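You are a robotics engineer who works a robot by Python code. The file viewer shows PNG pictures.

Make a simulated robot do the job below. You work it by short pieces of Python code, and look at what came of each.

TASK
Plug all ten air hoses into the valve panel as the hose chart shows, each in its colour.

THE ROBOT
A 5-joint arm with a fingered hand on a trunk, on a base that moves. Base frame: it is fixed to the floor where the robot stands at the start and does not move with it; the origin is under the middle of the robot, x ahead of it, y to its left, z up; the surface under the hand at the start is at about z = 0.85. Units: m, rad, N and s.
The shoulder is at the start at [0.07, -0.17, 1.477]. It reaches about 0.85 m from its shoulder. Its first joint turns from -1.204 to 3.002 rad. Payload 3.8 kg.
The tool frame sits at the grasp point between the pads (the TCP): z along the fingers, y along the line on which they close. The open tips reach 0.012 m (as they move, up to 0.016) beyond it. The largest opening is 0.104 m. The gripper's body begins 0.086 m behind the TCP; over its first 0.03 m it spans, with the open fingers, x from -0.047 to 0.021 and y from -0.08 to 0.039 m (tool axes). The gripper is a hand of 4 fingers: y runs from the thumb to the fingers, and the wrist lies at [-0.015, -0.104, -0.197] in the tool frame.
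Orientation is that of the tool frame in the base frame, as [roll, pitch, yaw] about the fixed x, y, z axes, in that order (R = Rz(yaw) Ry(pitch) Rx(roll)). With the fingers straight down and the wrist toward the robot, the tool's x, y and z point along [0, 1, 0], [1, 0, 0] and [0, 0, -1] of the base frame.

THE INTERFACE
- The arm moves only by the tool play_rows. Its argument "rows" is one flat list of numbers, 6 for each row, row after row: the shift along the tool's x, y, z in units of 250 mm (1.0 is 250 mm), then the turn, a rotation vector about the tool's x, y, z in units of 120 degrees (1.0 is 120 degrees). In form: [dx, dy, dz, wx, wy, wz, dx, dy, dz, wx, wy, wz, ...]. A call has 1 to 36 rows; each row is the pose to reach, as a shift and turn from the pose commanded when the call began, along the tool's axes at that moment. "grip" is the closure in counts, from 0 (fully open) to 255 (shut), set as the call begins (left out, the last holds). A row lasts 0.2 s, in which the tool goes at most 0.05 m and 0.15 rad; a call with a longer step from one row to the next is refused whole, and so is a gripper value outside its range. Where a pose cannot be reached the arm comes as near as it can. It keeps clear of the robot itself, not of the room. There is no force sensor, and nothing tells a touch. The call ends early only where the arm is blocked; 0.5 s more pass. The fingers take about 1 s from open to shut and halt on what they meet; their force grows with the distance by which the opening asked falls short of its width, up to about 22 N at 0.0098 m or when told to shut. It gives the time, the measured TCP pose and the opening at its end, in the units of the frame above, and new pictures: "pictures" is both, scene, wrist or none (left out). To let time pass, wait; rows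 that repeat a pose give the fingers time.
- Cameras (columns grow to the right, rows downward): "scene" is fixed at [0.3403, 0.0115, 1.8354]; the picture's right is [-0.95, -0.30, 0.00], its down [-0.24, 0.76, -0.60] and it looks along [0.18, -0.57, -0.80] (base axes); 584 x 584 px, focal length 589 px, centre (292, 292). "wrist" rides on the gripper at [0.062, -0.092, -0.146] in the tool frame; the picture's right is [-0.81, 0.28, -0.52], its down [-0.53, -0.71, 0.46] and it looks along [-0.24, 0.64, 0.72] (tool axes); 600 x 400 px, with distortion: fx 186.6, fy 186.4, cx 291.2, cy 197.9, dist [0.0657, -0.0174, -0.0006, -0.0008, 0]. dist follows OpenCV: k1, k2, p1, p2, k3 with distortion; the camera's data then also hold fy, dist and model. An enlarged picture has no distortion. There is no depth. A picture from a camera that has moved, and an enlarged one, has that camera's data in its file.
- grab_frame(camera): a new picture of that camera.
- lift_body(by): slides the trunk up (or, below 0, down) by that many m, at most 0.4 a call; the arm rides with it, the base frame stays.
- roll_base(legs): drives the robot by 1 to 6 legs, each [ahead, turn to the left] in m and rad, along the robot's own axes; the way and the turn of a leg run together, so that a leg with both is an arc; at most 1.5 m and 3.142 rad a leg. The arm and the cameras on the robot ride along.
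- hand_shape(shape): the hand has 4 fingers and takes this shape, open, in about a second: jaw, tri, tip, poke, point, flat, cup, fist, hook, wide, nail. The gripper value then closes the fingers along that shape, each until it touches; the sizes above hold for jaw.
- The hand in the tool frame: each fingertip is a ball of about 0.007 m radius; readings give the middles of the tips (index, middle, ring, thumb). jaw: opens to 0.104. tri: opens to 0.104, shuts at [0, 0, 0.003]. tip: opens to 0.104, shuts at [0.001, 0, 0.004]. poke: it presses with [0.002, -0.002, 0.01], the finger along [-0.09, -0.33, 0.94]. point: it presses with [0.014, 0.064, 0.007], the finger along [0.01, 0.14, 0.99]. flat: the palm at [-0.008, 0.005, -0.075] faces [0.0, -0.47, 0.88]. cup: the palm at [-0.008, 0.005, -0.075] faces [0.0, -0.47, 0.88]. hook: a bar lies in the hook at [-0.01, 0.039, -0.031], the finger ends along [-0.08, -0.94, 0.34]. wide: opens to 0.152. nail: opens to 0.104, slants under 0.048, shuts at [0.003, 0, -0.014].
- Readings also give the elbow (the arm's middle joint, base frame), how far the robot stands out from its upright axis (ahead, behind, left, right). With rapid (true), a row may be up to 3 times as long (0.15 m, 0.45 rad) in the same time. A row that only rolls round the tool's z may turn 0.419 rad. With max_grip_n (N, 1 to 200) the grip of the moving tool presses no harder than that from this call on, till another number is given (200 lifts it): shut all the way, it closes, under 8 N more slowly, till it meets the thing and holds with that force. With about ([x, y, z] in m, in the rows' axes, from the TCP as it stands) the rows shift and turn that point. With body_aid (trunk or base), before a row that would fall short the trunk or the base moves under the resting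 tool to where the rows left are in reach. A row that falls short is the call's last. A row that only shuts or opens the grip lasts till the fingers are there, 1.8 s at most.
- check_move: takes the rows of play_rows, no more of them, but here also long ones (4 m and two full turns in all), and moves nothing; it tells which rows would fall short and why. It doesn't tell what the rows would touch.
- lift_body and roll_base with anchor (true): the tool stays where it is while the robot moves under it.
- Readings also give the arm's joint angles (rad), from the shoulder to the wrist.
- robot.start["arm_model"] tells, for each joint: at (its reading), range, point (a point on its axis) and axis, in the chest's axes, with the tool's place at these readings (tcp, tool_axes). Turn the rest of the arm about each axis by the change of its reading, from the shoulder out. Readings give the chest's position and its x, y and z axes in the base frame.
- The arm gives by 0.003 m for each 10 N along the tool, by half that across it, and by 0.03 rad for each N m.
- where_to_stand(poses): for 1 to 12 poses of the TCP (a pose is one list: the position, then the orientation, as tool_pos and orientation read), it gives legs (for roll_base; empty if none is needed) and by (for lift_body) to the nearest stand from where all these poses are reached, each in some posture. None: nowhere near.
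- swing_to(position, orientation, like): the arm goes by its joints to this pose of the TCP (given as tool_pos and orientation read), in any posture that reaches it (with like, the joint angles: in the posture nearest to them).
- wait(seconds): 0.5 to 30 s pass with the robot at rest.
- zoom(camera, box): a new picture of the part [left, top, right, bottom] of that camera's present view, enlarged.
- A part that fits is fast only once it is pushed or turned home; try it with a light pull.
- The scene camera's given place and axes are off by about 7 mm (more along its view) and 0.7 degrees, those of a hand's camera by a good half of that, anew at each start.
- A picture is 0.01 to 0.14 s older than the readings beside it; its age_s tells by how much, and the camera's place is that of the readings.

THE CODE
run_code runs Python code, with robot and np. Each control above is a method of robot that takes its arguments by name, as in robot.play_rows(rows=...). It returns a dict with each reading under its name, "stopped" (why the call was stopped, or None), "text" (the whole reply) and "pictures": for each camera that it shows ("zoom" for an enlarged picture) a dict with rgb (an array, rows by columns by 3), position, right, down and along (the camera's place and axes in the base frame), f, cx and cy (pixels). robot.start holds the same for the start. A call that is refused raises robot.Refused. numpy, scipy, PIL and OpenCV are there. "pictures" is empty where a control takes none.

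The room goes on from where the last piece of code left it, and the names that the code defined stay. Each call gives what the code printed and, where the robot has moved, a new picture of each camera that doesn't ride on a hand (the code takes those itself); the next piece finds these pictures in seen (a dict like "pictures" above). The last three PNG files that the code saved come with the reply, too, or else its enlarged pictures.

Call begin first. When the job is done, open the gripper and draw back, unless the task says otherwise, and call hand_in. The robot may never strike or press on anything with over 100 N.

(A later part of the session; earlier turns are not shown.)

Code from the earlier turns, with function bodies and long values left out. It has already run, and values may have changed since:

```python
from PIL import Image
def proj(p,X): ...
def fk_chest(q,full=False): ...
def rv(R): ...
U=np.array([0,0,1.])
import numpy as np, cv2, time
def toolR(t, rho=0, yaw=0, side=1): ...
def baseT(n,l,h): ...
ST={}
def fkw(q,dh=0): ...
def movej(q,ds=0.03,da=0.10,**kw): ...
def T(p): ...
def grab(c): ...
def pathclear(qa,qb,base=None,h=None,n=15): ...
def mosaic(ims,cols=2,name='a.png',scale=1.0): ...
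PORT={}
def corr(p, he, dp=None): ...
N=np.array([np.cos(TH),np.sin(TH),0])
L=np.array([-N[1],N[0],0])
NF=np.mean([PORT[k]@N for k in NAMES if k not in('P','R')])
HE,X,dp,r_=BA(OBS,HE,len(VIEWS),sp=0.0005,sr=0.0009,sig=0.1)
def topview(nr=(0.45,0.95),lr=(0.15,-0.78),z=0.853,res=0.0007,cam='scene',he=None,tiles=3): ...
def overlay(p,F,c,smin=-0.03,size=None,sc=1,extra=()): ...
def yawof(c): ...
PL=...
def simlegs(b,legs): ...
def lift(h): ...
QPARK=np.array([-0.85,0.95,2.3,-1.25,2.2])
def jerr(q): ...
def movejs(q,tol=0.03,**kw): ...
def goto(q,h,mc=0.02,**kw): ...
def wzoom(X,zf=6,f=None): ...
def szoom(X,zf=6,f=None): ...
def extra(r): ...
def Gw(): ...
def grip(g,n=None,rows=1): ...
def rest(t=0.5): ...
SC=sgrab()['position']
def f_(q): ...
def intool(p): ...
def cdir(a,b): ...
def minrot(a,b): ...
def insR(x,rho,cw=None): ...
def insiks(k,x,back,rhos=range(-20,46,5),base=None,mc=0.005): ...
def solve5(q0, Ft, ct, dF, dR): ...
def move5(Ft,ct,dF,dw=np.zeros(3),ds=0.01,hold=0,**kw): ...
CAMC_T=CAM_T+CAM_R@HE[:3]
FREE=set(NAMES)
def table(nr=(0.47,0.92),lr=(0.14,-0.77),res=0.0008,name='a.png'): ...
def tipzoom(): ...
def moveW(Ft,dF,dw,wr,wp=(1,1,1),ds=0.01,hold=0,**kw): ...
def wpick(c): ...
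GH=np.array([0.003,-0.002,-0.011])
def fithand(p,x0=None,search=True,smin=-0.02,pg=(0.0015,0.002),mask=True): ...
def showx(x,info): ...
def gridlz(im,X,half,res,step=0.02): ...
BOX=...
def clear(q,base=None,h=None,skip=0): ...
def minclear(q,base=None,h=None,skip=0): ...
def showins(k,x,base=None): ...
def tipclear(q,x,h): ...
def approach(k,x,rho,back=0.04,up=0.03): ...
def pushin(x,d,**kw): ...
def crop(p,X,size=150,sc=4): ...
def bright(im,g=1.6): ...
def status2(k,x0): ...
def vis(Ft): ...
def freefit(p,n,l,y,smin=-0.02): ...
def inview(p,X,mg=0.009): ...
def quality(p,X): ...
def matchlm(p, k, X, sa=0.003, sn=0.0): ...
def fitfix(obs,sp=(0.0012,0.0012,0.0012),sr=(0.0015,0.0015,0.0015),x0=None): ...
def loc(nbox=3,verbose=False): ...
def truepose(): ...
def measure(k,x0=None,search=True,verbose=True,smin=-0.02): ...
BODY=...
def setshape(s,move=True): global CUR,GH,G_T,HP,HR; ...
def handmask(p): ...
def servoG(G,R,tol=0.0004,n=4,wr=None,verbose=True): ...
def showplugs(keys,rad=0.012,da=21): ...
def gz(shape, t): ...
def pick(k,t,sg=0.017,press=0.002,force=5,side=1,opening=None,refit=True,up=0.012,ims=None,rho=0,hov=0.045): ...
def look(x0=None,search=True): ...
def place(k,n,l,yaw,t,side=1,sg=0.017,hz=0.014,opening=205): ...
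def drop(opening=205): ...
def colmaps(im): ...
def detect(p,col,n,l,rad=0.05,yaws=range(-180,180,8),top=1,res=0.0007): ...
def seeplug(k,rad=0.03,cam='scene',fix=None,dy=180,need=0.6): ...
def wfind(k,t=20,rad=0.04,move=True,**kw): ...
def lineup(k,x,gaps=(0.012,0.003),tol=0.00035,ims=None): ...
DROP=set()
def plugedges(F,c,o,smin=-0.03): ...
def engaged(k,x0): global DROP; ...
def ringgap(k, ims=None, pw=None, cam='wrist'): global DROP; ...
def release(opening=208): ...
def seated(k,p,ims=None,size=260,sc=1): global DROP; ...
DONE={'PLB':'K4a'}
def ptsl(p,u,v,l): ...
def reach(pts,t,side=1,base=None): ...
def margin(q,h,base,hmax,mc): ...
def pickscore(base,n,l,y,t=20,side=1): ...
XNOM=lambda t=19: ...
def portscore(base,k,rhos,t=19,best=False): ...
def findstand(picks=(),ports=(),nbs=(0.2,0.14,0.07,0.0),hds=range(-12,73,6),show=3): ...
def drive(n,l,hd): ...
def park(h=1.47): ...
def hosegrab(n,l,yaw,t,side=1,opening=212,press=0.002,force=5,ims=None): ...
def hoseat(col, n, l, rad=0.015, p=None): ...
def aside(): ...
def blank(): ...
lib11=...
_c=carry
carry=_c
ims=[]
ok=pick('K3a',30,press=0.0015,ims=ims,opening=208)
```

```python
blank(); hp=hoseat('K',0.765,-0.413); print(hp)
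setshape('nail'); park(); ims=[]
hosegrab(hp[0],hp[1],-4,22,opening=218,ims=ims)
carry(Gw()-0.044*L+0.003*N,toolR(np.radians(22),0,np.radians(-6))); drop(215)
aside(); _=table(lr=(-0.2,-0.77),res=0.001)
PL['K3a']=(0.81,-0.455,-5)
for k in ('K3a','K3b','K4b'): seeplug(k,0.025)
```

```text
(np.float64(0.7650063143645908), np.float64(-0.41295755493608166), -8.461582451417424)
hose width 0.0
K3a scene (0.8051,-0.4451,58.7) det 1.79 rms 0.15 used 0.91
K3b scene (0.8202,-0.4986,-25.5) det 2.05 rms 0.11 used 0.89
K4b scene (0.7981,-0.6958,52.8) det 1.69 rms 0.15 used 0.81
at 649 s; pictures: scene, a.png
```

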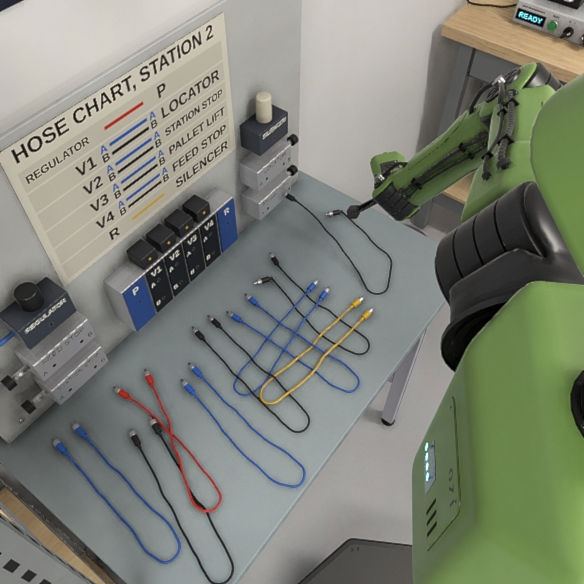

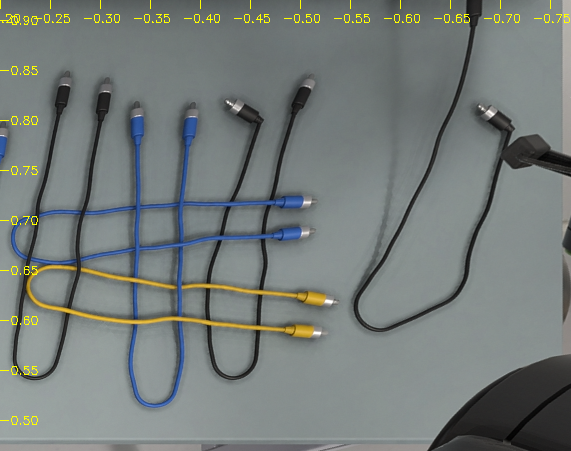

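```python
lib14=r'''
BIAS=0.0015
def debias(x):
    v=x[:3]-CAMC_T; return np.r_[x[:3]+BIAS*v/np.linalg.norm(v),x[3:]]
def measure(k,x0=None,search=True,verbose=True):
    smin=CUR['smin']; pw,tp,tR=truepose(); li=ST['li']; p=intool(pw); xr,info=fithand(p,x0,search,smin); x=debias(xr)
    F=tp+tR@x[:3]; c=tR@cdir(*x[3:]); tip=F+0.009*c
    cc=cdir(*x[3:]); d=GH-x[:3]; s=d@cc; off=s*cc-d; out=off@np.cross(cc,[0,1,0])
    if verbose: print(' tip',(T(tip-PORT[k])*1000).round(1),'yaw %.1f pit %.1f'%(np.degrees(yawof(c)),np.degrees(np.arcsin(c[2]))),'| t %.1f s %.1f at %.1f y %.1f out %.1f rms %.2f u %.2f w %.1f'%(*np.degrees(x[3:5]),s*1000,off[1]*1000,out*1000,info['rms'][0],info['used'][0],ST['w']*1000),'| loc %d'%li['n'])
    q=dict(pw); q['rgb']=bright(pw['rgb'],1.3); im=overlay(q,F,c,smin,extra=[PORT[k]])[:260,20:420]; ST['lastim']=im
    return dict(x=x,xr=xr,F=F,c=c,tip=tip,pw=pw,im=im,tp=tp,tR=tR,info=info,li=li,out=out,at=s,u=info['used'][0])
def lineup(k,x,ims=None):
    m=measure(k,x); assert m['u']>0.5 and ST['w']>0.002 and m['li']['n']>=2,'bad measure'
    for g,gain in ((0.016,1),(0.009,0.8),(0.004,0.6)):
        e=PORT[k]-m['tip']; d=(e@N-g)*N+gain*(e-(e@N)*N); ct=cdir(*m['x'][3:])
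        move5(m['x'][:3]+0.009*ct,ct,d,rv(minrot(m['c'],N))*gain); rest()
        m=measure(k,m['xr']); assert m['u']>0.5 and ST['w']>0.002,'bad measure'
    for i in range(2):
        e=PORT[k]-m['tip']; el=e-(e@N)*N
        if np.linalg.norm(el)<0.0011: break
        pushin(m['x'],0.7*el+min(0.001,e@N-0.002)*N); m=measure(k,m['xr'])
    if ims is not None: ims.append(m['im'])
    return m
def engaged(k,x0):
    global DROP
    pw,tp,tR=truepose(); p=intool(pw); DROP={2,6}
    try:
        best=None; c=cdir(*x0[3:])
        for ds in (0,-0.0015,-0.003):
            x,info=fithand(p,np.r_[x0[:3]+ds*c,x0[3:]],False,CUR['smin'],pg=(0.0006,0.001)); s=info['used'][0]-2*info['rms'][0]
            if best is None or s>best[0]: best=(s,x,info)
        s,xr,info=best; x=debias(xr); F=tp+tR@x[:3]; c=tR@cdir(*x[3:]); cc=cdir(*x[3:]); d=GH-x[:3]; s=d@cc; off=s*cc-d; out=off@np.cross(cc,[0,1,0])
        print(' F',(T(F-PORT[k])*1000).round(1),'yaw %.1f pit %.1f'%(np.degrees(yawof(c)),np.degrees(np.arcsin(c[2]))),'G',(T(tp+tR@GH-PORT[k])*1000).round(1),'| t %.1f at %.1f out %.1f rms %.2f u %.2f w %.1f'%(np.degrees(x[3]),s*1000,out*1000,info['rms'][0],info['used'][0],ST['w']*1000),'| loc',ST['li']['n'])
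        q=dict(pw); q['rgb']=bright(pw['rgb'],1.3); im=overlay(q,F,c,CUR['smin'],extra=[PORT[k]])[:260,20:420]; ST['lastim']=im
    finally: DROP=set()
    return dict(x=x,xr=xr,F=F,c=c,im=im,pw=pw,tp=tp,tR=tR,out=out,at=s,u=info['used'][0],gap=-(F-PORT[k])@N)
def pushhome(k,m,ims):
    FREE.discard(k); e0=PORT[k]-m['tip']; x=m['x']; xr=m['xr']; cmd=0.006; ST['cmd']=cmd; ST['xi']=x
    pushin(x,(e0@N+cmd)*N+0.6*(e0-(e0@N)*N)); e=engaged(k,xr); ims.append(e['im']); G0=(m['tp']+m['tR']@GH)@N+e0@N
    for i in range(6):
        if ST['w']<0.0015: print('grip lost'); return False
        if e['u']>0.5: xr=e['xr']
        if e['u']>0.5 and e['gap']<0.0004: break
        if cmd>0.024: print('push limit'); return False
        lat=0.012*(e['c']-(e['c']@N)*N) if e['u']>0.5 else np.zeros(3); lat*=min(1,0.001/max(np.linalg.norm(lat),1e-9))
        d=0.006 if e['gap']>0.0035 and cmd<0.015 else 0.003
        pushin(x,d*N+lat); cmd+=d; ST['cmd']=cmd; e=engaged(k,xr); ims.append(e['im'])
    pushin(x,0.002*N); cmd+=0.002; ST['cmd']=cmd
    slip=max(0,e['at']-m['at']-0.002); back=cmd-0.009-slip
    pushin(x,-(back+0.002)*N); g=ringgap(k,ims); print(' cmd %.1f slip %.1f; under light pull: gap'%(cmd*1000,slip*1000),g)
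    pushin(x,0.002*N); return g[0]<0.7
def grab_plug(k,ims,t=20,sg=0.018,press=0.004):
    ok=pick(k,t,sg=sg,press=press,up=0.008,ims=ims); assert ok,'no plug in hand'
    x,im=look(); grip(255,10); rest(); grip(255,200); rest(1); x,im=look(x); ims.append(im); return x
def bestrho(k,x,rhos):
    out=[]
    for rho,q,h in insiks(k,np.r_[GH+0.0135*cdir(*x[3:]),x[3:]],0.0,rhos=rhos,mc=0.003): out.append((margin(q,h,ST['base'],1.48,0.003)-0.01*list(rhos).index(rho),rho))
    return max(out)[1]
'''
exec(lib14); blank(); ims=[]
park(); print(pickscore(ST['base'],*PL['K4b']),portscore(ST['base'],'V3B',(0,5,10,15,20),best=True))
XH=grab_plug('K4b',ims); mosaic(ims,3,'a.png')
rho=bestrho('V3B',XH,(10,15,5,20,0,25)); print(rho)
```

```text
0.823727764522435 (np.float64(0.7871951351888911), 5)
pick K4b [-0.9   1.38  0.7   0.39  2.52] 1.242 ('table', 0.008) ('table', 0.053)
  refit [0. 0.] -0.2 rms 0.09 used 0.94
  err [  1.6  -0.3 -21.2] [0.  0.1 0.2] loc 6
  err [ -0.5  -0.2 -21.8] [ 0.4 -0.1  0.7] loc 4
  down [-0.6  0.  -3.3] [[0.0023, 0.0176, -0.0133], [0.0032, -0.019, -0.0143]]
  width 0.0101 0.007
  F [20.7 -2.3 -5.5] pitch 21.2 side -2.3 grip at -18.5 off y 0.4 out -1.3 rms 0.07 used 0.87 sd [0.2 0.4 0.6 0.7 0.5]
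  F [20.4 -3.1 -5.1] pitch 20.9 side -3.4 grip at -18.4 off y 0.0 out -0.6 rms 0.09 used 0.87 sd [0.2 0.4 0.6 0.7 0.5]
10
at 670 s; pictures: scene, a.png
```

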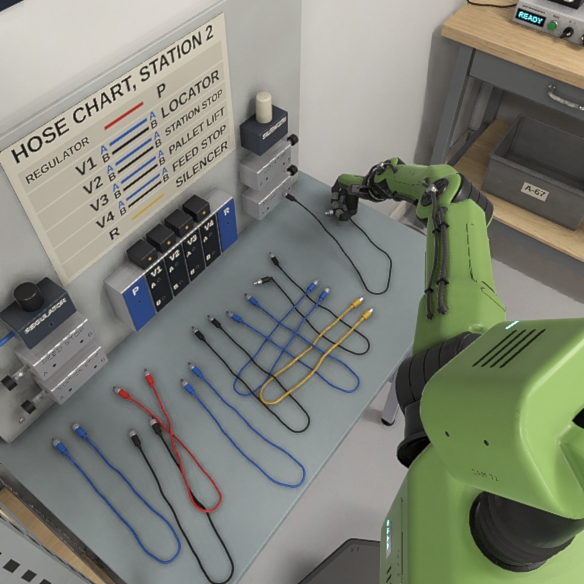

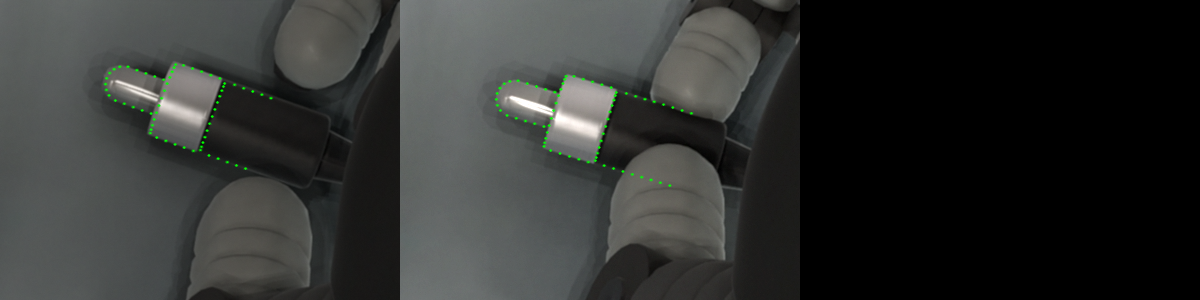

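```python
def approach(k,x,rho,back=0.045,zmin=0.93,anchor=None,go=True):
    sol=insiks(k,x,0.0,rhos=[rho],mc=0.003); r_,q,h=max(sol,key=lambda s:margin(s[1],s[2],ST['base'],1.48,0.003)); ct=cdir(*x[3:5])
    for s in range(4): q=solve5(q,x[:3],ct,-back/4*N,np.eye(3))
    q0=ST['q']; h0=ST['cp'][2]; z0=Gw()[2]; ss=np.linspace(0,1,25); best=None
    for hm in sorted(set(min(1.483,max(h,h0+min(zmin-z0,0.3))+d) for d in (0,0.015,0.035,0.06,0.09))):
        cl=min(min(clear(q0,None,hh,4).values()) for hh in np.linspace(h0+0.005,hm,10)); cl2=min(min(clear(q,None,hh,4).values()) for hh in np.linspace(h,hm,6))
        for b in (0,0.1,0.2,0.3,-0.1):
            qm=(q0+q)/2; qm=qm+b*(QPARK-qm)
            path=[q0+(qm-q0)*2*s if s<0.5 else qm+(q-qm)*(2*s-1) for s in ss]
            c=min(min(clear(a,None,hm).values()) for a in path[1:]); tt=np.array([tipclear(a,x,hm) for a in path])
            da=0 if anchor is None else np.linalg.norm(tt-T(anchor),axis=1).max()
            ok=c>0.015 and min(cl,cl2)>0.006 and tt[2:-3,0].max()<max(NF-0.042,tt[0,0]+0.003) and tt[:,2].min()>min(zmin,tt[-1,2])-0.015 and da<0.52
            cost=np.linalg.norm(np.diff(tt,axis=0),axis=1).sum()+2*(hm-h)+abs(b)*0.05
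            if ok and (best is None or cost<best[0]): best=(cost,hm,b,qm,c,tt,da,min(cl,cl2))
    assert best,'no path'
    cost,hm,b,qm,c,tt,da,cl=best
    print('approach %s rho %d: h %.3f via %.3f b %.1f clear %.3f/%.3f n %.2f..%.2f z %.2f..%.2f span %.2f'%(k,rho,h,hm,b,c,cl,tt[:,0].min(),tt[:,0].max(),tt[:,2].min(),tt[:,2].max(),da))
    if not go: return
    lift(hm)
    if b: movejs(qm,ds=0.015,da=0.06)
    movejs(q,ds=0.015,da=0.06); assert jerr(q)<0.05; lift(h); rest()
blank(); ims=[]
approach('V3B',XH,10,zmin=0.96,anchor=PORT['PLB']-0.04*N)
m=lineup('V3B',XH,ims); mosaic(ims,3,'a.png')
```

```text
approach V3B rho 10: h 1.443 via 1.443 b 0.3 clear 0.052/0.020 n 0.80..0.85 z 0.93..1.06 span 0.28
 tip [-34.2  -0.9  -1.8] yaw 0.5 pit 3.2 | t 17.9 s -4.8 at -19.3 y 1.4 out 2.0 rms 0.09 u 0.91 w 4.6 | loc 21
 tip [-16.5  -0.8   0.7] yaw -2.9 pit 1.4 | t 16.2 s -2.2 at -19.8 y 1.3 out 2.2 rms 0.09 u 0.92 w 4.5 | loc 20
 tip [-9.6 -0.1  0.8] yaw -0.8 pit 0.0 | t 16.2 s -2.0 at -19.9 y 1.2 out 2.1 rms 0.09 u 0.92 w 4.5 | loc 13
 tip [-3.9  0.6  0.6] yaw -0.3 pit -0.1 | t 16.2 s -1.9 at -19.9 y 1.2 out 2.1 rms 0.09 u 0.92 w 4.5 | loc 10
at 686 s; pictures: scene, a.png
```

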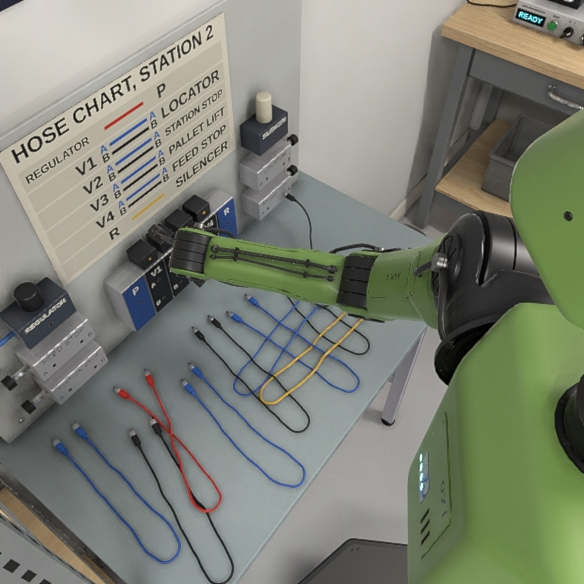

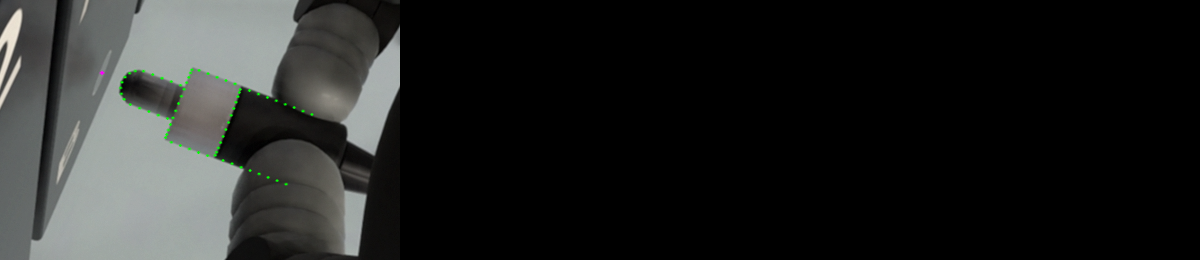

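```python
def debias(x):
    c=cdir(*x[3:]); d=GH-x[:3]; y=((d@c)*c-d)[1]
    b=float(np.clip(0.5*(0.0015+(0.00085-y)/0.55),0.0005,0.002))
    v=x[:3]-CAMC_T; return np.r_[x[:3]+b*v/np.linalg.norm(v),x[3:]]
blank(); ims=[]; m=measure('V3B',m['xr'])
ok=pushhome('V3B',m,ims); print(ok); mosaic(ims,3,'a.png')
```

```text
tip [-3.9  0.7  0.9] yaw -0.2 pit 0.0 | t 16.1 s -2.0 at -19.9 y 1.0 out 1.9 rms 0.08 u 0.92 w 4.5 | loc 10
 F [-5.6 -0.1  0.3] yaw -2.1 pit -2.3 G [-23.9   1.2   2.7] | t 18.4 at -18.4 out 1.6 rms 0.08 u 0.85 w 4.4 | loc 2
 F [-3.6 -0.9 -1.2] yaw -1.5 pit -0.1 G [-21.1   0.2   0.6] | t 16.1 at -17.5 out 1.6 rms 0.09 u 0.85 w 4.4 | loc 0
 F [ 0.2 -1.1 -2.9] yaw -2.2 pit -2.4 G [-16.5   0.2  -0. ] | t 18.2 at -16.9 out 2.0 rms 0.15 u 0.70 w 4.3 | loc 0
 cmd 20.0 slip 1.0; under light pull: gap (np.float64(-0.07), 29.4, array([-0.1, -0.7]))
True
at 695 s; pictures: scene, a.png
```

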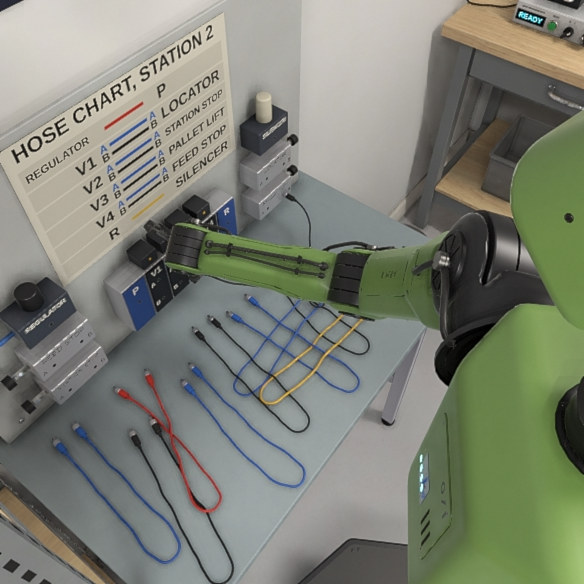

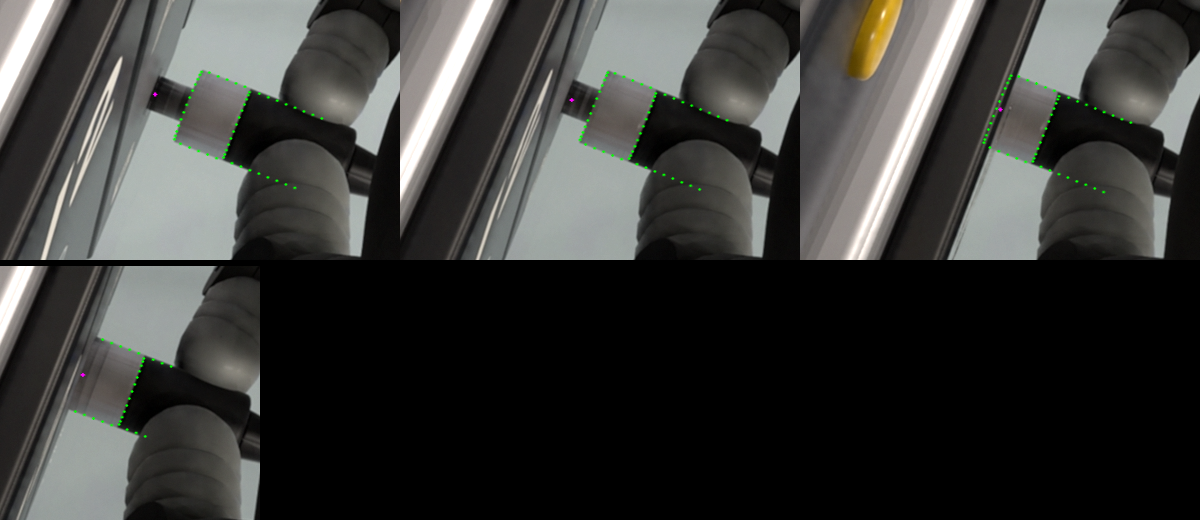

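```python
def finish(k,plug,ims):
    release(); fx,li=loc(); pw=corr(wzoom(PORT[k]-0.012*N),np.zeros(6),fx); print(k,'seated:',seated(k,pw,ims),'loc',li['n'])
    DONE[k]=plug; PL.pop(plug,None)
blank(); ims=[]; finish('V3B','K4b',ims); aside(); _=table(res=0.0009); mosaic(ims,1,'b.png')
```

```text
V3B seated: gap -0.10 off [0.  0.1] ang [-0.1 -0.4] rms 0.07 used 0.94 loc 22
at 710 s; pictures: scene, a.png, b.png
```

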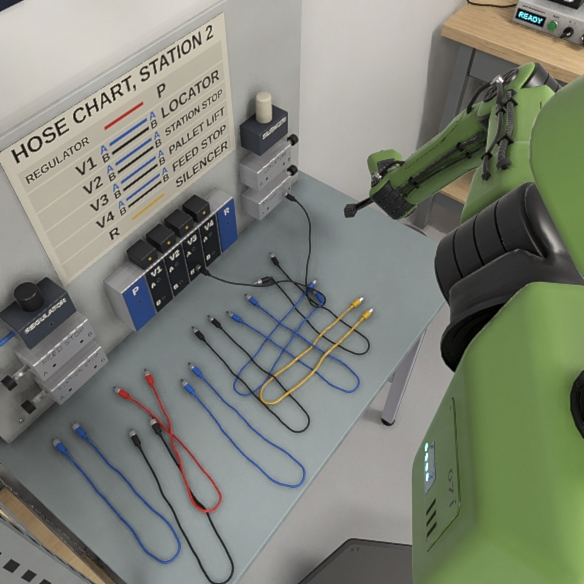

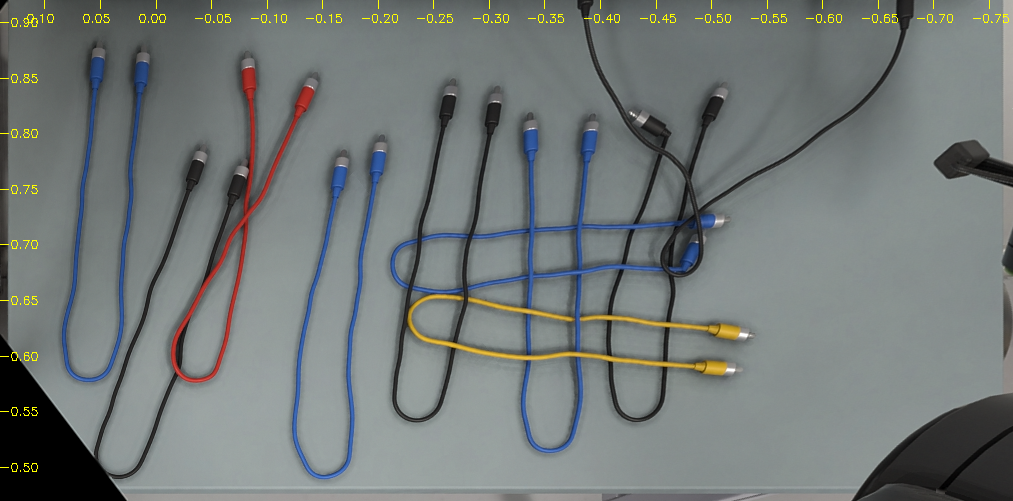

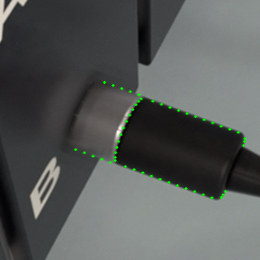

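```python
blank(); ims=[]
for k in ('V3B','PLB'): print(k,seated(k,szoom(PORT[k])))
def regrip(k,rho,t=22,sg=0.018,ims=None):
    # open nail pinch from above and behind onto a plug that sits in its port
    x=np.r_[np.array([0.003,-0.001,-0.0125])+sg*cdir(np.radians(t),0),np.radians(t),0]; ct=cdir(*x[3:])
    r_,q,h=max(insiks(k,x,0.0,rhos=[rho],mc=0.003),key=lambda s:margin(s[1],s[2],ST['base'],1.48,0.003))
    R=insR(x,np.radians(rho)); up=-R[:,2]; up=up-(up@N)*N; up/=np.linalg.norm(up)
    for s in range(4): q=solve5(q,x[:3],ct,(-0.025*N+0.022*up)/4,np.eye(3))
    goto(q,h,mc=0.012,grip=205,max_grip_n=200); rest()
    for off in (-0.012*N+0.016*up,-0.006*N+0.0*up,0*N):
        pw,tp,tR=truepose(); d=PORT[k]+off-(tp+tR@x[:3]); print(' ',(T(d)*1000).round(1),ST['li']['n'])
        move5(x[:3],ct,d,rv(minrot(tR@ct,N))); rest()
    pw,tp,tR=truepose(); print('  err',(T(PORT[k]-(tp+tR@x[:3]))*1000).round(1),ST['li']['n'],ringgap(k,ims,pw))
    grip(255,5); rest(); grip(255,200); rest(); print('  w',ST['w'],ringgap(k,ims)); return x
print([portscore(ST['base'],'PLB',(r,),22) for r in (-15,-10,-5,0)])
park(); x=regrip('PLB',-10,ims=ims); mosaic(ims,3,'a.png')
```

```text
V3B gap 0.28 off [ 0.1 -0.1] ang [-0.3 -1.2] rms 0.14 used 1.00
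PLB gap 0.73 off [ 0.1 -0.1] ang [-0.7  1.6] rms 0.09 used 0.90
[0.014214640235237462, 1.0, np.float64(0.33884820858238546), -1]
  [ 9.7 -1.1 -4.5] 11
  [  5.6  -3.7 -16. ] 9
  [ 5.6  0.  -1. ] 10
  err [0.4 0.6 0.3] 8 (np.float64(0.32), 32.3, array([-0.1,  2.1]))
  w 0.004 (np.float64(0.29), 29.7, array([-0.5,  2.3]))
at 728 s; pictures: scene, a.png
```

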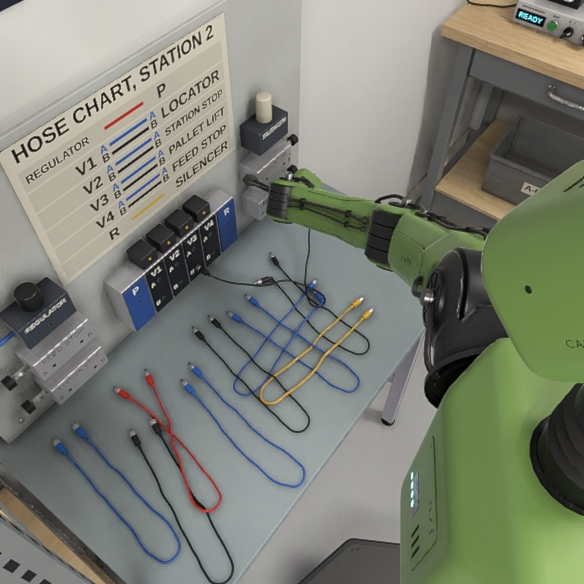

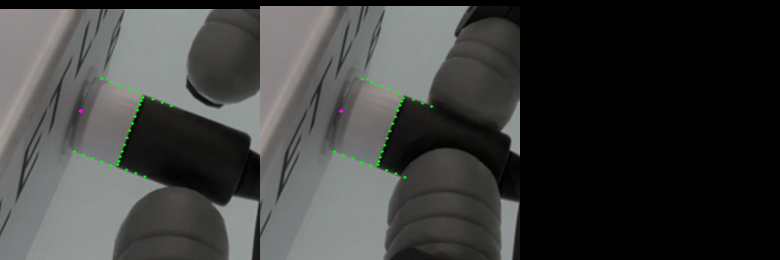

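```python
blank(); ims=[]
for d in (0.005*N+0.0007*U,0.006*N,-0.0105*N,-0.004*N,0.004*N):
    pushin(x,d); print((T(d)*1000).round(1),ringgap('PLB'),T(ST['p']),ST['w'],ST['li']['n'])
finish('PLB','K4a',ims); mosaic(ims,1,'a.png')
```

```text
[5.  0.  0.7] (np.float64(0.22), 34.2, array([1.3, 3. ])) [ 0.8699 -0.6195  0.9144] 0.004 7
[ 6. -0.  0.] (np.float64(0.17), 34.5, array([2.2, 2.1])) [ 0.8721 -0.6182  0.9136] 0.0049 7
[-10.5   0.   -0. ] (np.float64(0.18), 31.5, array([1. , 2.1])) [ 0.8708 -0.6195  0.9142] 0.004 7
[-4. -0. -0.] (np.float64(0.3), 27.6, array([-1.4,  3.2])) [ 0.8698 -0.6175  0.9135] 0.0038 7
[4. 0. 0.] (np.float64(0.46), 33.5, array([0.8, 3.2])) [ 0.87   -0.6182  0.9146] 0.0036 7
PLB seated: gap 0.58 off [ 0.1 -0.2] ang [0.9 3.4] rms 0.06 used 0.94 loc 13
at 740 s; pictures: scene, a.png
```

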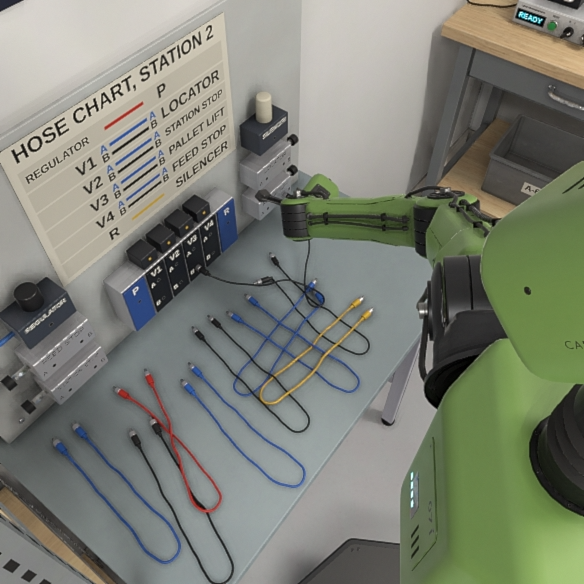

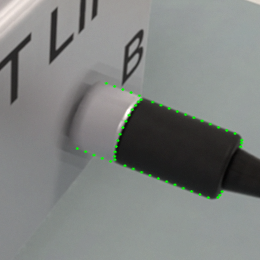

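```python
blank(); ims=[]
def straighten(k,x,n=2,push=0.0,lever=0.03):
    for i in range(n):
        g=ringgap(k); a=np.radians(g[2]); print('  ',g)
        if np.abs(g[2]).max()<0.8: break
        d=lever*(a[0]*L+a[1]*U); d*=min(1,0.002/np.linalg.norm(d)); pushin(x,d)
    return g
x=regrip('PLB',-10); straighten('PLB',x,2)
pushin(x,0.005*N+0.0005*U); straighten('PLB',x,1); pushin(x,0.004*N+0.0005*U); straighten('PLB',x,1)
pushin(x,-0.008*N-0.0005*U); print(ringgap('PLB'))
finish('PLB','K4a',ims); mosaic(ims,1,'a.png')
```

```text
[12.6 -0.7 -6.7] 12
  [  6.4  -2.9 -16. ] 9
  [4.9 0.5 0.9] 10
  err [-0.2 -0.6 -0.5] 6 (np.float64(0.49), 33.5, array([0.5, 2.7]))
  w 0.0048 (np.float64(0.42), 32.2, array([1. , 3.3]))
   (np.float64(0.43), 34.1, array([1. , 3.3]))
   (np.float64(0.38), 33.6, array([-0.4,  1.5]))
   (np.float64(0.28), 34.4, array([-0.1,  0.1]))
   (np.float64(-0.28), 34.7, array([ 0.3, -0.3]))
(np.float64(-0.15), 36.6, array([ 0. , -0.9]))
PLB seated: gap -0.10 off [-0.   0.1] ang [-0.3 -0.9] rms 0.06 used 0.90 loc 13
at 760 s; pictures: scene, a.png
```

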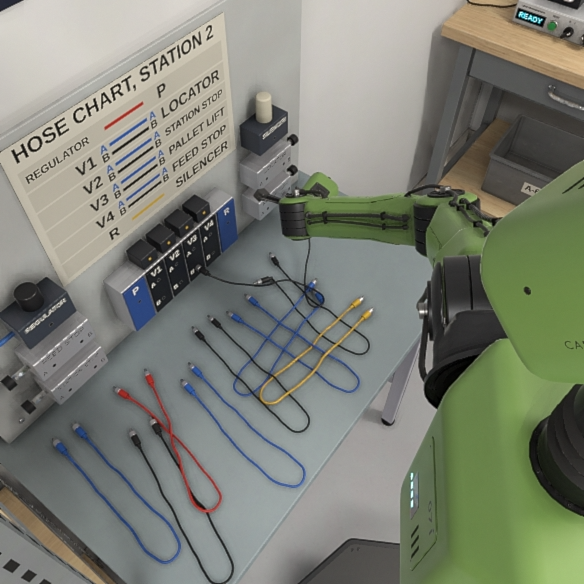

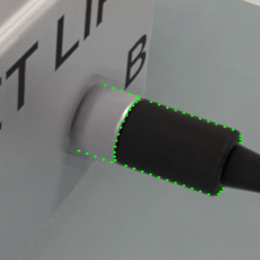

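```python
def pushhome(k,m,ims):
    FREE.discard(k); e0=PORT[k]-m['tip']; x=m['x']; xr=m['xr']; cmd=0.006; ST['cmd']=cmd; ST['xi']=x
    pushin(x,(e0@N+cmd)*N+0.6*(e0-(e0@N)*N)+0.0002*U); e=engaged(k,xr); ims.append(e['im'])
    for i in range(7):
        if ST['w']<0.0015: print('grip lost'); return False
        good=e['u']>0.5
        if good: xr=e['xr']; at=e['at']
        if good and e['gap']<0.0006: break
        if cmd>0.0235: print('push limit'); break
        lat=0.02*(e['c']-(e['c']@N)*N) if good else np.zeros(3); lat*=min(1,0.0013/max(np.linalg.norm(lat),1e-9))
        d=0.006 if cmd<0.015 else 0.003
        pushin(x,d*N+lat+0.08*d*U); cmd+=d; ST['cmd']=cmd; e=engaged(k,xr)
    ims.append(e['im'])
    g=ringgap(k); print('  ',g); lat=np.zeros(3)
    if g[1]>15: a=np.radians(g[2]); lat=0.025*(a[0]*L+a[1]*U); lat*=min(1,0.0015/max(np.linalg.norm(lat),1e-9))
    pushin(x,0.002*N+lat); cmd+=0.002; ST['cmd']=cmd
    slip=max(0,at-m['at']-0.002); back=cmd-0.009-slip
    pushin(x,-(back+0.002)*N-0.0005*U); g=ringgap(k,ims); print(' cmd %.1f slip %.1f; under light pull: gap'%(cmd*1000,slip*1000),g)
    pushin(x,0.002*N); return g[0]<0.7
blank(); aside()
for k in ('K2a','K2b','B2a','B2b','B3a'): seeplug(k,0.015)
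RL=(-10,-5,0,5); RV=(0,5,10,15)
findstand([(*PL['K2a'],20)],[('STB',(-10,-5,0,5,10,15))]); findstand([(*PL['K2b'],20)],[('V2B',(-10,-5,0,5))]); findstand([(*PL['K2b'],20),(*PL['K2a'],20)],[('V2B',(-10,-5,0,5)),('STB',(-10,-5,0,5,10,15))]); blank()
```

```text
K2a scene (0.8214,-0.2607,-11.9) det 2.05 rms 0.10 used 0.90
K2b scene (0.8146,-0.3014,-9.3) det 2.06 rms 0.12 used 0.89
B2a scene (0.7576,-0.1632,-10.6) det 2.08 rms 0.10 used 0.95
B2b scene (0.7709,-0.1981,-9.0) det 2.09 rms 0.09 used 0.95
B3a scene (0.7907,-0.3353,1.4) det 2.08 rms 0.11 used 0.94
current -1.00 of 6 [(0.23, 0.2, 0.186, 30), (0.22, 0.2, 0.266, 24), (-0.11, 0.2, 0.306, 18)]
current -1.00 of 90 [(0.96, 0.14, 0.007, 36), (1.0, 0.14, 0.047, 30), (0.99, 0.14, 0.087, 30)]
current -1.00 of 1 [(-0.71, 0.2, 0.226, 24)]
at 770 s; pictures: scene, a.png
```

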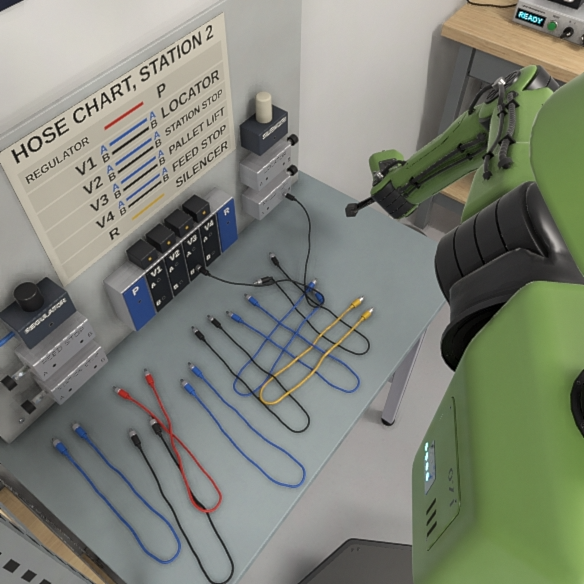

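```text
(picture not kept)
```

```python
blank(); park()
q=np.array([-0.6,1.2,2.0,1.75,0.0]); print(pathclear(ST['q'],q)); movejs(q); rest()
f=corr(grab('wrist'),HE); im=f['rgb'].copy(); u,v=proj(f,SC)[0]; print(u,v); cv2.circle(im,(int(u),int(v)),12,(255,0,0),1)
Image.fromarray(cv2.resize(im,None,fx=1.4,fy=1.4)).save('a.png'); UPV=f
movejs(QPARK)
for b in ((0.2,0.186,30),(0.2,0.266,24),(0.2,0.226,27)):
    bb=baseT(b[0],b[1],np.radians(b[2])); print(b,'pick',round(pickscore(bb,*PL['K2a']),2))
    for r_,q,h in insiks('STB',XNOM(),0.0,base=bb,mc=-0.03): print('   ',r_,q.round(2),round(h,3),minclear(q,bb,h,9))
```

```text
0.15965188262796937
301.4114621988257 236.32826665634636
short by [ 0.094  0.071 -0.108  1.044 -0.764]
[]
(0.2, 0.186, 30) pick 0.38
    0 [ 0.22  0.73  1.48 -1.72  2.03] 1.316 ('reg', 0.007)
    5 [ 0.21  0.65  1.25 -1.45  2.08] 1.403 ('reg', -0.006)
(0.2, 0.266, 24) pick 0.22
    0 [ 0.28  0.74  1.35 -1.56  1.91] 1.323 ('reg', 0.007)
    5 [ 0.29  0.65  1.08 -1.29  1.94] 1.408 ('reg', -0.006)
(0.2, 0.226, 27) pick 0.43
    0 [ 0.24  0.73  1.42 -1.64  1.98] 1.322 ('reg', 0.007)
    5 [ 0.24  0.65  1.17 -1.37  2.02] 1.407 ('reg', -0.006)
at 791 s; pictures: scene, a.png
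```

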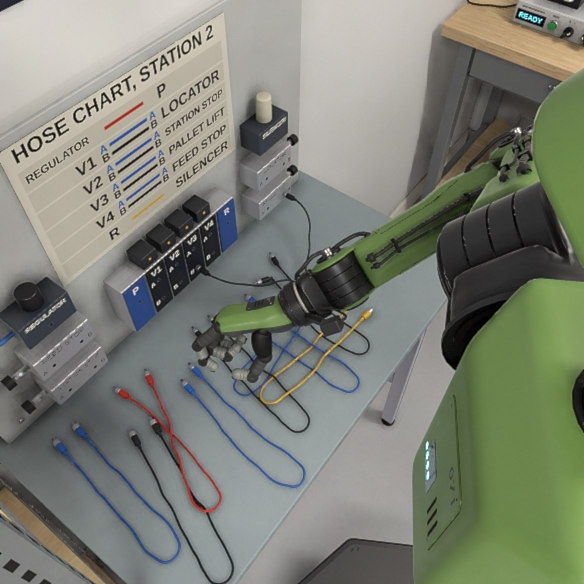

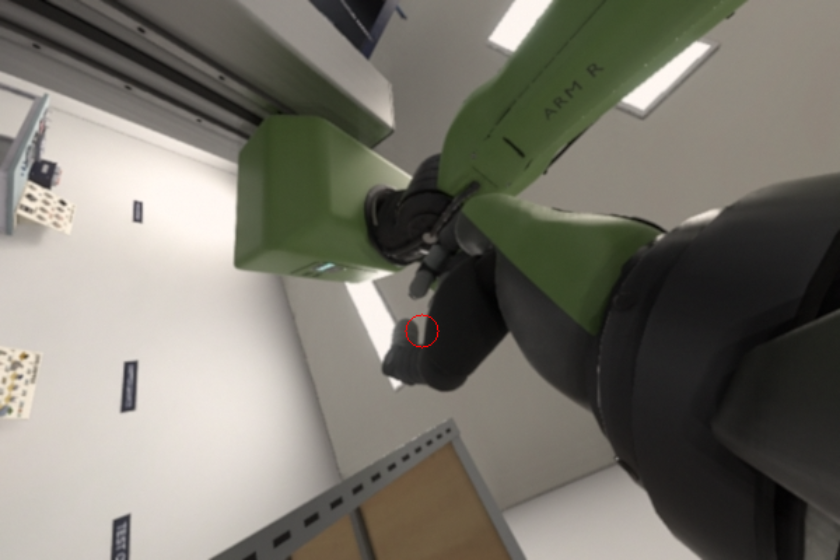

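```python
blank()
def movejs(q,tol=0.03,**kw):
    for i in range(5):
        e0=jerr(q); r=movej(q,**kw)
        if jerr(q)<=tol or r.get('stopped'): break
        print('short by',(ST['q']-q).round(3),extra(r))
        if jerr(q)>0.9*e0: break
    return r
BODY[2]=([0.061,-0.102,-0.154],0.019); setshape('nail')
lib11=lib11.replace("rho=0,hov=0.045):","rho=0,hov=0.045,off=0):").replace("G=F-sg*c; G[2]=z0-press;","G=F-sg*c+off*np.cross(U,c); G[2]=z0-press;")
_c=carry; exec(lib11); carry=_c
def grab_plug(k,ims,t=22,sg=0.018,press=0.004,**kw):
    ok=pick(k,t,sg=sg,press=press,up=0.008,ims=ims,**kw); assert ok,'no plug in hand'
    x,im=look(); grip(255,10); rest(); grip(255,200); rest(1); x,im=look(x); ims.append(im); return x
movejs(QPARK); drive(0.2,0.232,27); ims=[]
print(pickscore(ST['base'],*PL['K2a'],22),portscore(ST['base'],'STB',(-4,-2,0),best=True))
try: XH=grab_plug('K2a',ims,off=0.0025,opening=208)
finally: mosaic(ims+[tipzoom()['rgb'][:300,100:500]],3,'a.png')
```

```text
legs None None
Traceback (most recent call last):
  File "code93", line 15, in <module>
    movejs(QPARK); drive(0.2,0.232,27); ims=[]
                   ~~~~~^^^^^^^^^^^^^^
AssertionError
at 794 s; pictures: scene, a.png
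```

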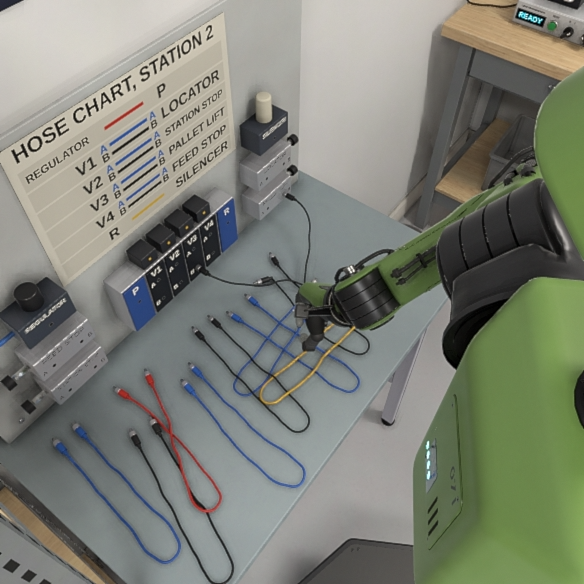

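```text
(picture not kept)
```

```python
blank()
bb=baseT(0.2,0.232,np.radians(27))
for q in (QPARK,[-0.95,1.2,1.9,-1.2,2.2],[-1.0,1.25,1.75,-1.1,2.2],[-1.0,1.3,1.95,-1.3,2.2]):
    q=np.array(q); p,R=fk_chest(q); print(q,p,minclear(q,bb,1.47))
QPARK=np.array([-1.0,1.3,1.9,-1.25,2.2]); movejs(QPARK)
drive(0.2,0.232,27); ims=[]
print(pickscore(ST['base'],*PL['K2a'],22),portscore(ST['base'],'STB',(-4,-2,0),best=True))
try: XH=grab_plug('K2a',ims,off=0.0025,opening=208)
finally: mosaic(ims+[tipzoom()['rgb'][:300,100:500]],3,'a.png')
```

```text
[-0.85  0.95  2.3  -1.25  2.2 ] [ 0.256  -0.3643 -0.4598] ('rack', 0.046)
[-0.95  1.2   1.9  -1.2   2.2 ] [ 0.2063 -0.5567 -0.4858] ('rack', 0.125)
[-1.    1.25  1.75 -1.1   2.2 ] [ 0.1843 -0.6126 -0.489 ] ('rack', 0.126)
[-1.    1.3   1.95 -1.3   2.2 ] [ 0.2103 -0.5665 -0.4605] ('rack', 0.126)
legs [[0.0, -0.539], [-0.42, 0.0], [0.0, 0.698], [0.547, 0.0], [0.0, -0.227]] 0.0715389377749057
tcp(T) [ 0.6575 -0.1876  1.0083] q [-1.002  1.304  1.909 -1.262  2.201] h 1.472 base(T) [0.2144 0.2386] hd 26.3 w 0.0201
0.5139942500577965 (1.0, 0)
pick K2a [ 0.23  0.76  0.56 -0.86  2.16] 1.407 ('table', 0.007) ('isl', 0.03)
  refit [0.1 0. ] -0.7 rms 0.08 used 0.94
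  err [  2.7   0.1 -20.2] [-0.5 -0.1 -0.9] loc 9
  err [  0.3   0.2 -19.5] [-0.3 -0.8 -1.3] loc 10
  down [ 0.2  0.4 -3.2] [[0.0034, 0.0165, -0.0138], [0.0029, -0.0166, -0.0147]]
  width 0.0091 0.0072
  F [20.2 -2.7 -5.6] pitch 22.9 side -1.8 grip at -17.9 off y -0.1 out -1.8 rms 0.08 used 0.81 sd [0.2 0.4 0.7 0.8 0.5]
  F [20.  -2.6 -5.6] pitch 22.8 side -1.6 grip at -17.8 off y -0.1 out -1.6 rms 0.09 used 0.82 sd [0.2 0.4 0.7 0.8 0.5]
at 823 s; pictures: scene, a.png
```

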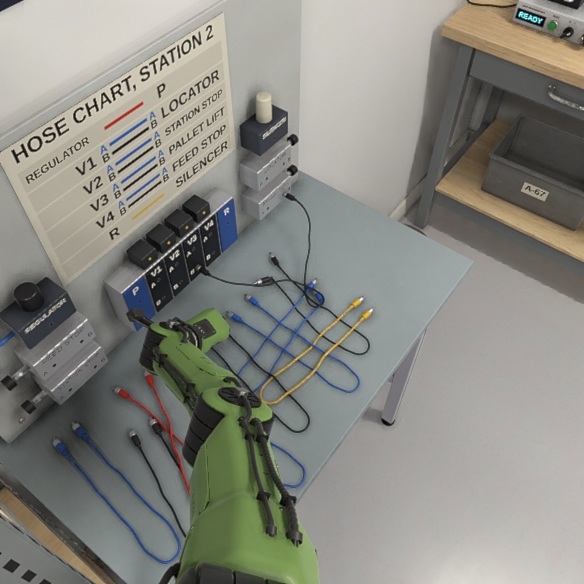

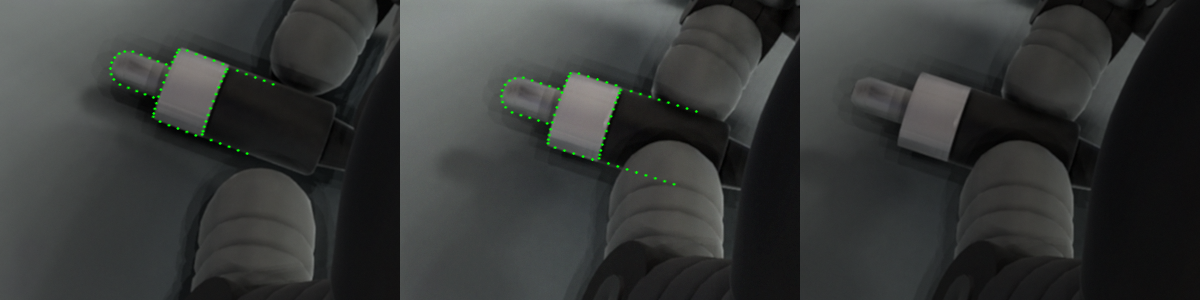

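```python
def safe_lineup_check(k,m):
    x=m['x']; q=ST['q']; ct=cdir(*x[3:]); d=(PORT[k]-m['F'])@N+0.004
    for s in range(3): q=solve5(q,x[:3],ct,d/3*N,np.eye(3))
    c=minclear(q,None,None,9); print(' clearance when home',c); return c[1]
def insert(k,plug,XH,rhos,ims,anchor=None,zmin=0.93):
    rho=bestrho(k,XH,rhos); approach(k,XH,rho,zmin=zmin,anchor=None if anchor is None else PORT[anchor]-0.04*N)
    m=lineup(k,XH,ims); ST['m']=m; assert safe_lineup_check(k,m)>0.002
    ok=pushhome(k,m,ims); assert ok,'not home'
    finish(k,plug,ims)
def show(ims,cols=3): mosaic(ims if ims else [np.zeros((8,8,3),np.uint8)],cols,'a.png')
blank(); ims=[]
try: insert('STB','K2a',XH,(-2,0,-4),ims)
finally: show(ims)
```

```text
approach STB rho 0: h 1.331 via 1.483 b 0.3 clear 0.050/0.019 n 0.83..0.85 z 0.93..1.08 span 0.00
 tip [-34.7   1.6  -1. ] yaw -0.1 pit 2.3 | t 20.3 s -1.2 at -18.2 y 1.0 out 0.6 rms 0.07 u 0.81 w 6.1 | loc 22
 tip [-15.8  -0.   -0.6] yaw 0.3 pit -0.6 | t 20.9 s -1.5 at -18.1 y 1.0 out 0.2 rms 0.12 u 0.79 w 6.1 | loc 22
 tip [-8.4 -0.9 -0.1] yaw -0.5 pit 0.3 | t 20.4 s -1.2 at -18.2 y 1.1 out 0.7 rms 0.07 u 0.81 w 6.1 | loc 19
 tip [-3.8  0.9  0.6] yaw 0.1 pit 0.3 | t 20.3 s -1.2 at -18.2 y 1.1 out 0.8 rms 0.07 u 0.82 w 6.1 | loc 16
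 clearance when home ('reg', 0.012)
 F [-6.5 -0.  -0.4] yaw 0.0 pit 0.7 G [-23.7   1.1  -0.1] | t 19.9 at -17.2 out 0.5 rms 0.09 u 0.79 w 5.1 | loc 9
 F [-4.3  0.2  0.2] yaw 0.0 pit -1.3 G [-19.9   1.4   1.2] | t 21.7 at -15.6 out 0.7 rms 0.08 u 0.79 w 4.9 | loc 6
 F [0.4 0.3 0.3] yaw 0.2 pit 0.9 G [-15.    1.1   0.5] | t 19.8 at -15.4 out 0.4 rms 0.11 u 0.72 w 5.2 | loc 5
   (np.float64(-0.26), 33.6, array([0.3, 0.2]))
 cmd 20.0 slip 0.8; under light pull: gap (np.float64(-0.2), 30.7, array([-1.9, -0. ]))
STB seated: gap 0.06 off [0. 0.] ang [-1.2  0.3] rms 0.05 used 0.93 loc 21
at 852 s; pictures: scene, a.png
```

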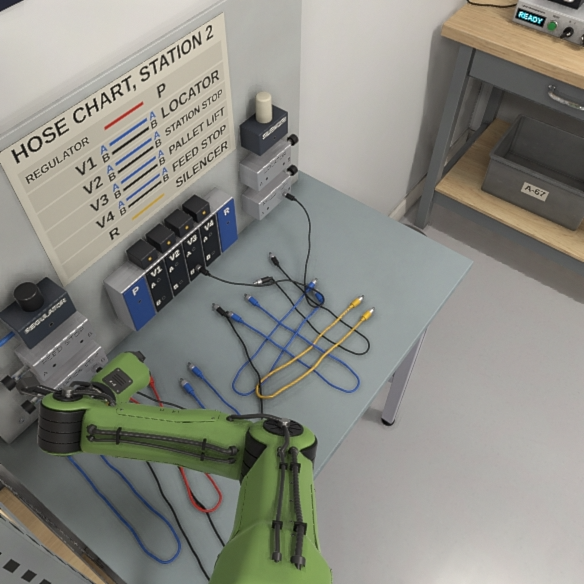

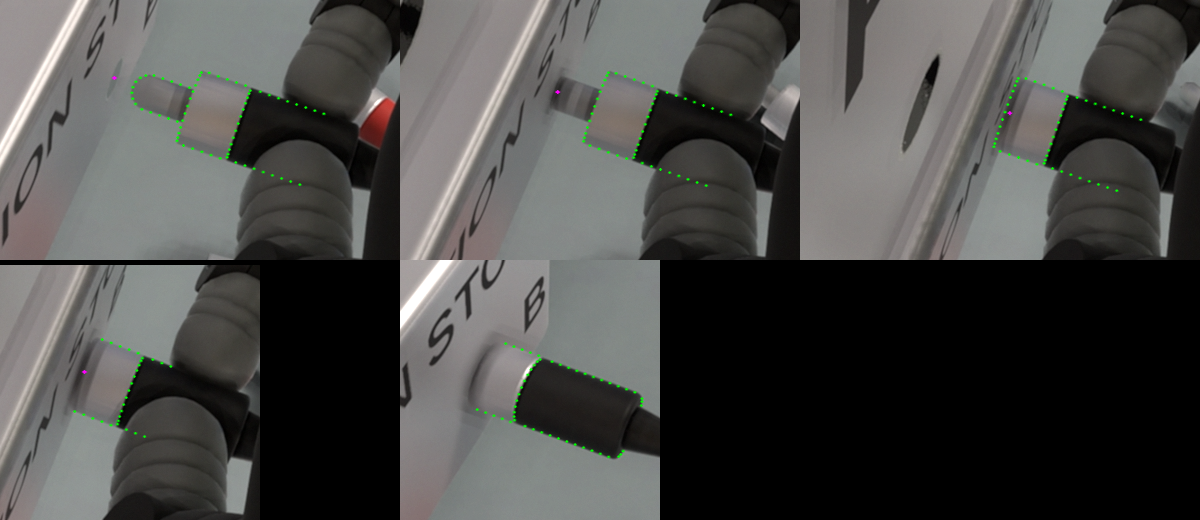

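```python
blank()
HOSEBOX=([0.74,-0.68,0.85],[0.94,0.05,1.13])
def legsclear(legs,q=None,h=None):
    q=ST['q'] if q is None else q; h=ST['cp'][2] if h is None else h
    B=simlegs(ST['base'],legs); BOX['hoses']=HOSEBOX
    try: cs=[clear(q,b,h) for b in B]
    finally: del BOX['hoses']
    c=min(min(v+(0.05 if k=='hoses' else 0) for k,v in a.items()) for a in cs)
    nb=[np.array([b[0],b[1],0])@N for b in B]
    return c,min(nb),max(nb)
QASIDE=np.array([-1.08,1.2,1.15,-0.9,2.2]); print(T(fkw(QASIDE,1.47-ST['cp'][2])[0]))
def aside():
    park(); c=pathclear(ST['q'],QASIDE); assert c>0.04,c; movejs(QASIDE,tol=0.06); rest()
aside(); _=table(res=0.0009)
```

```text
[ 0.5746 -0.4792  1.024 ]
at 861 s; pictures: scene, a.png
```

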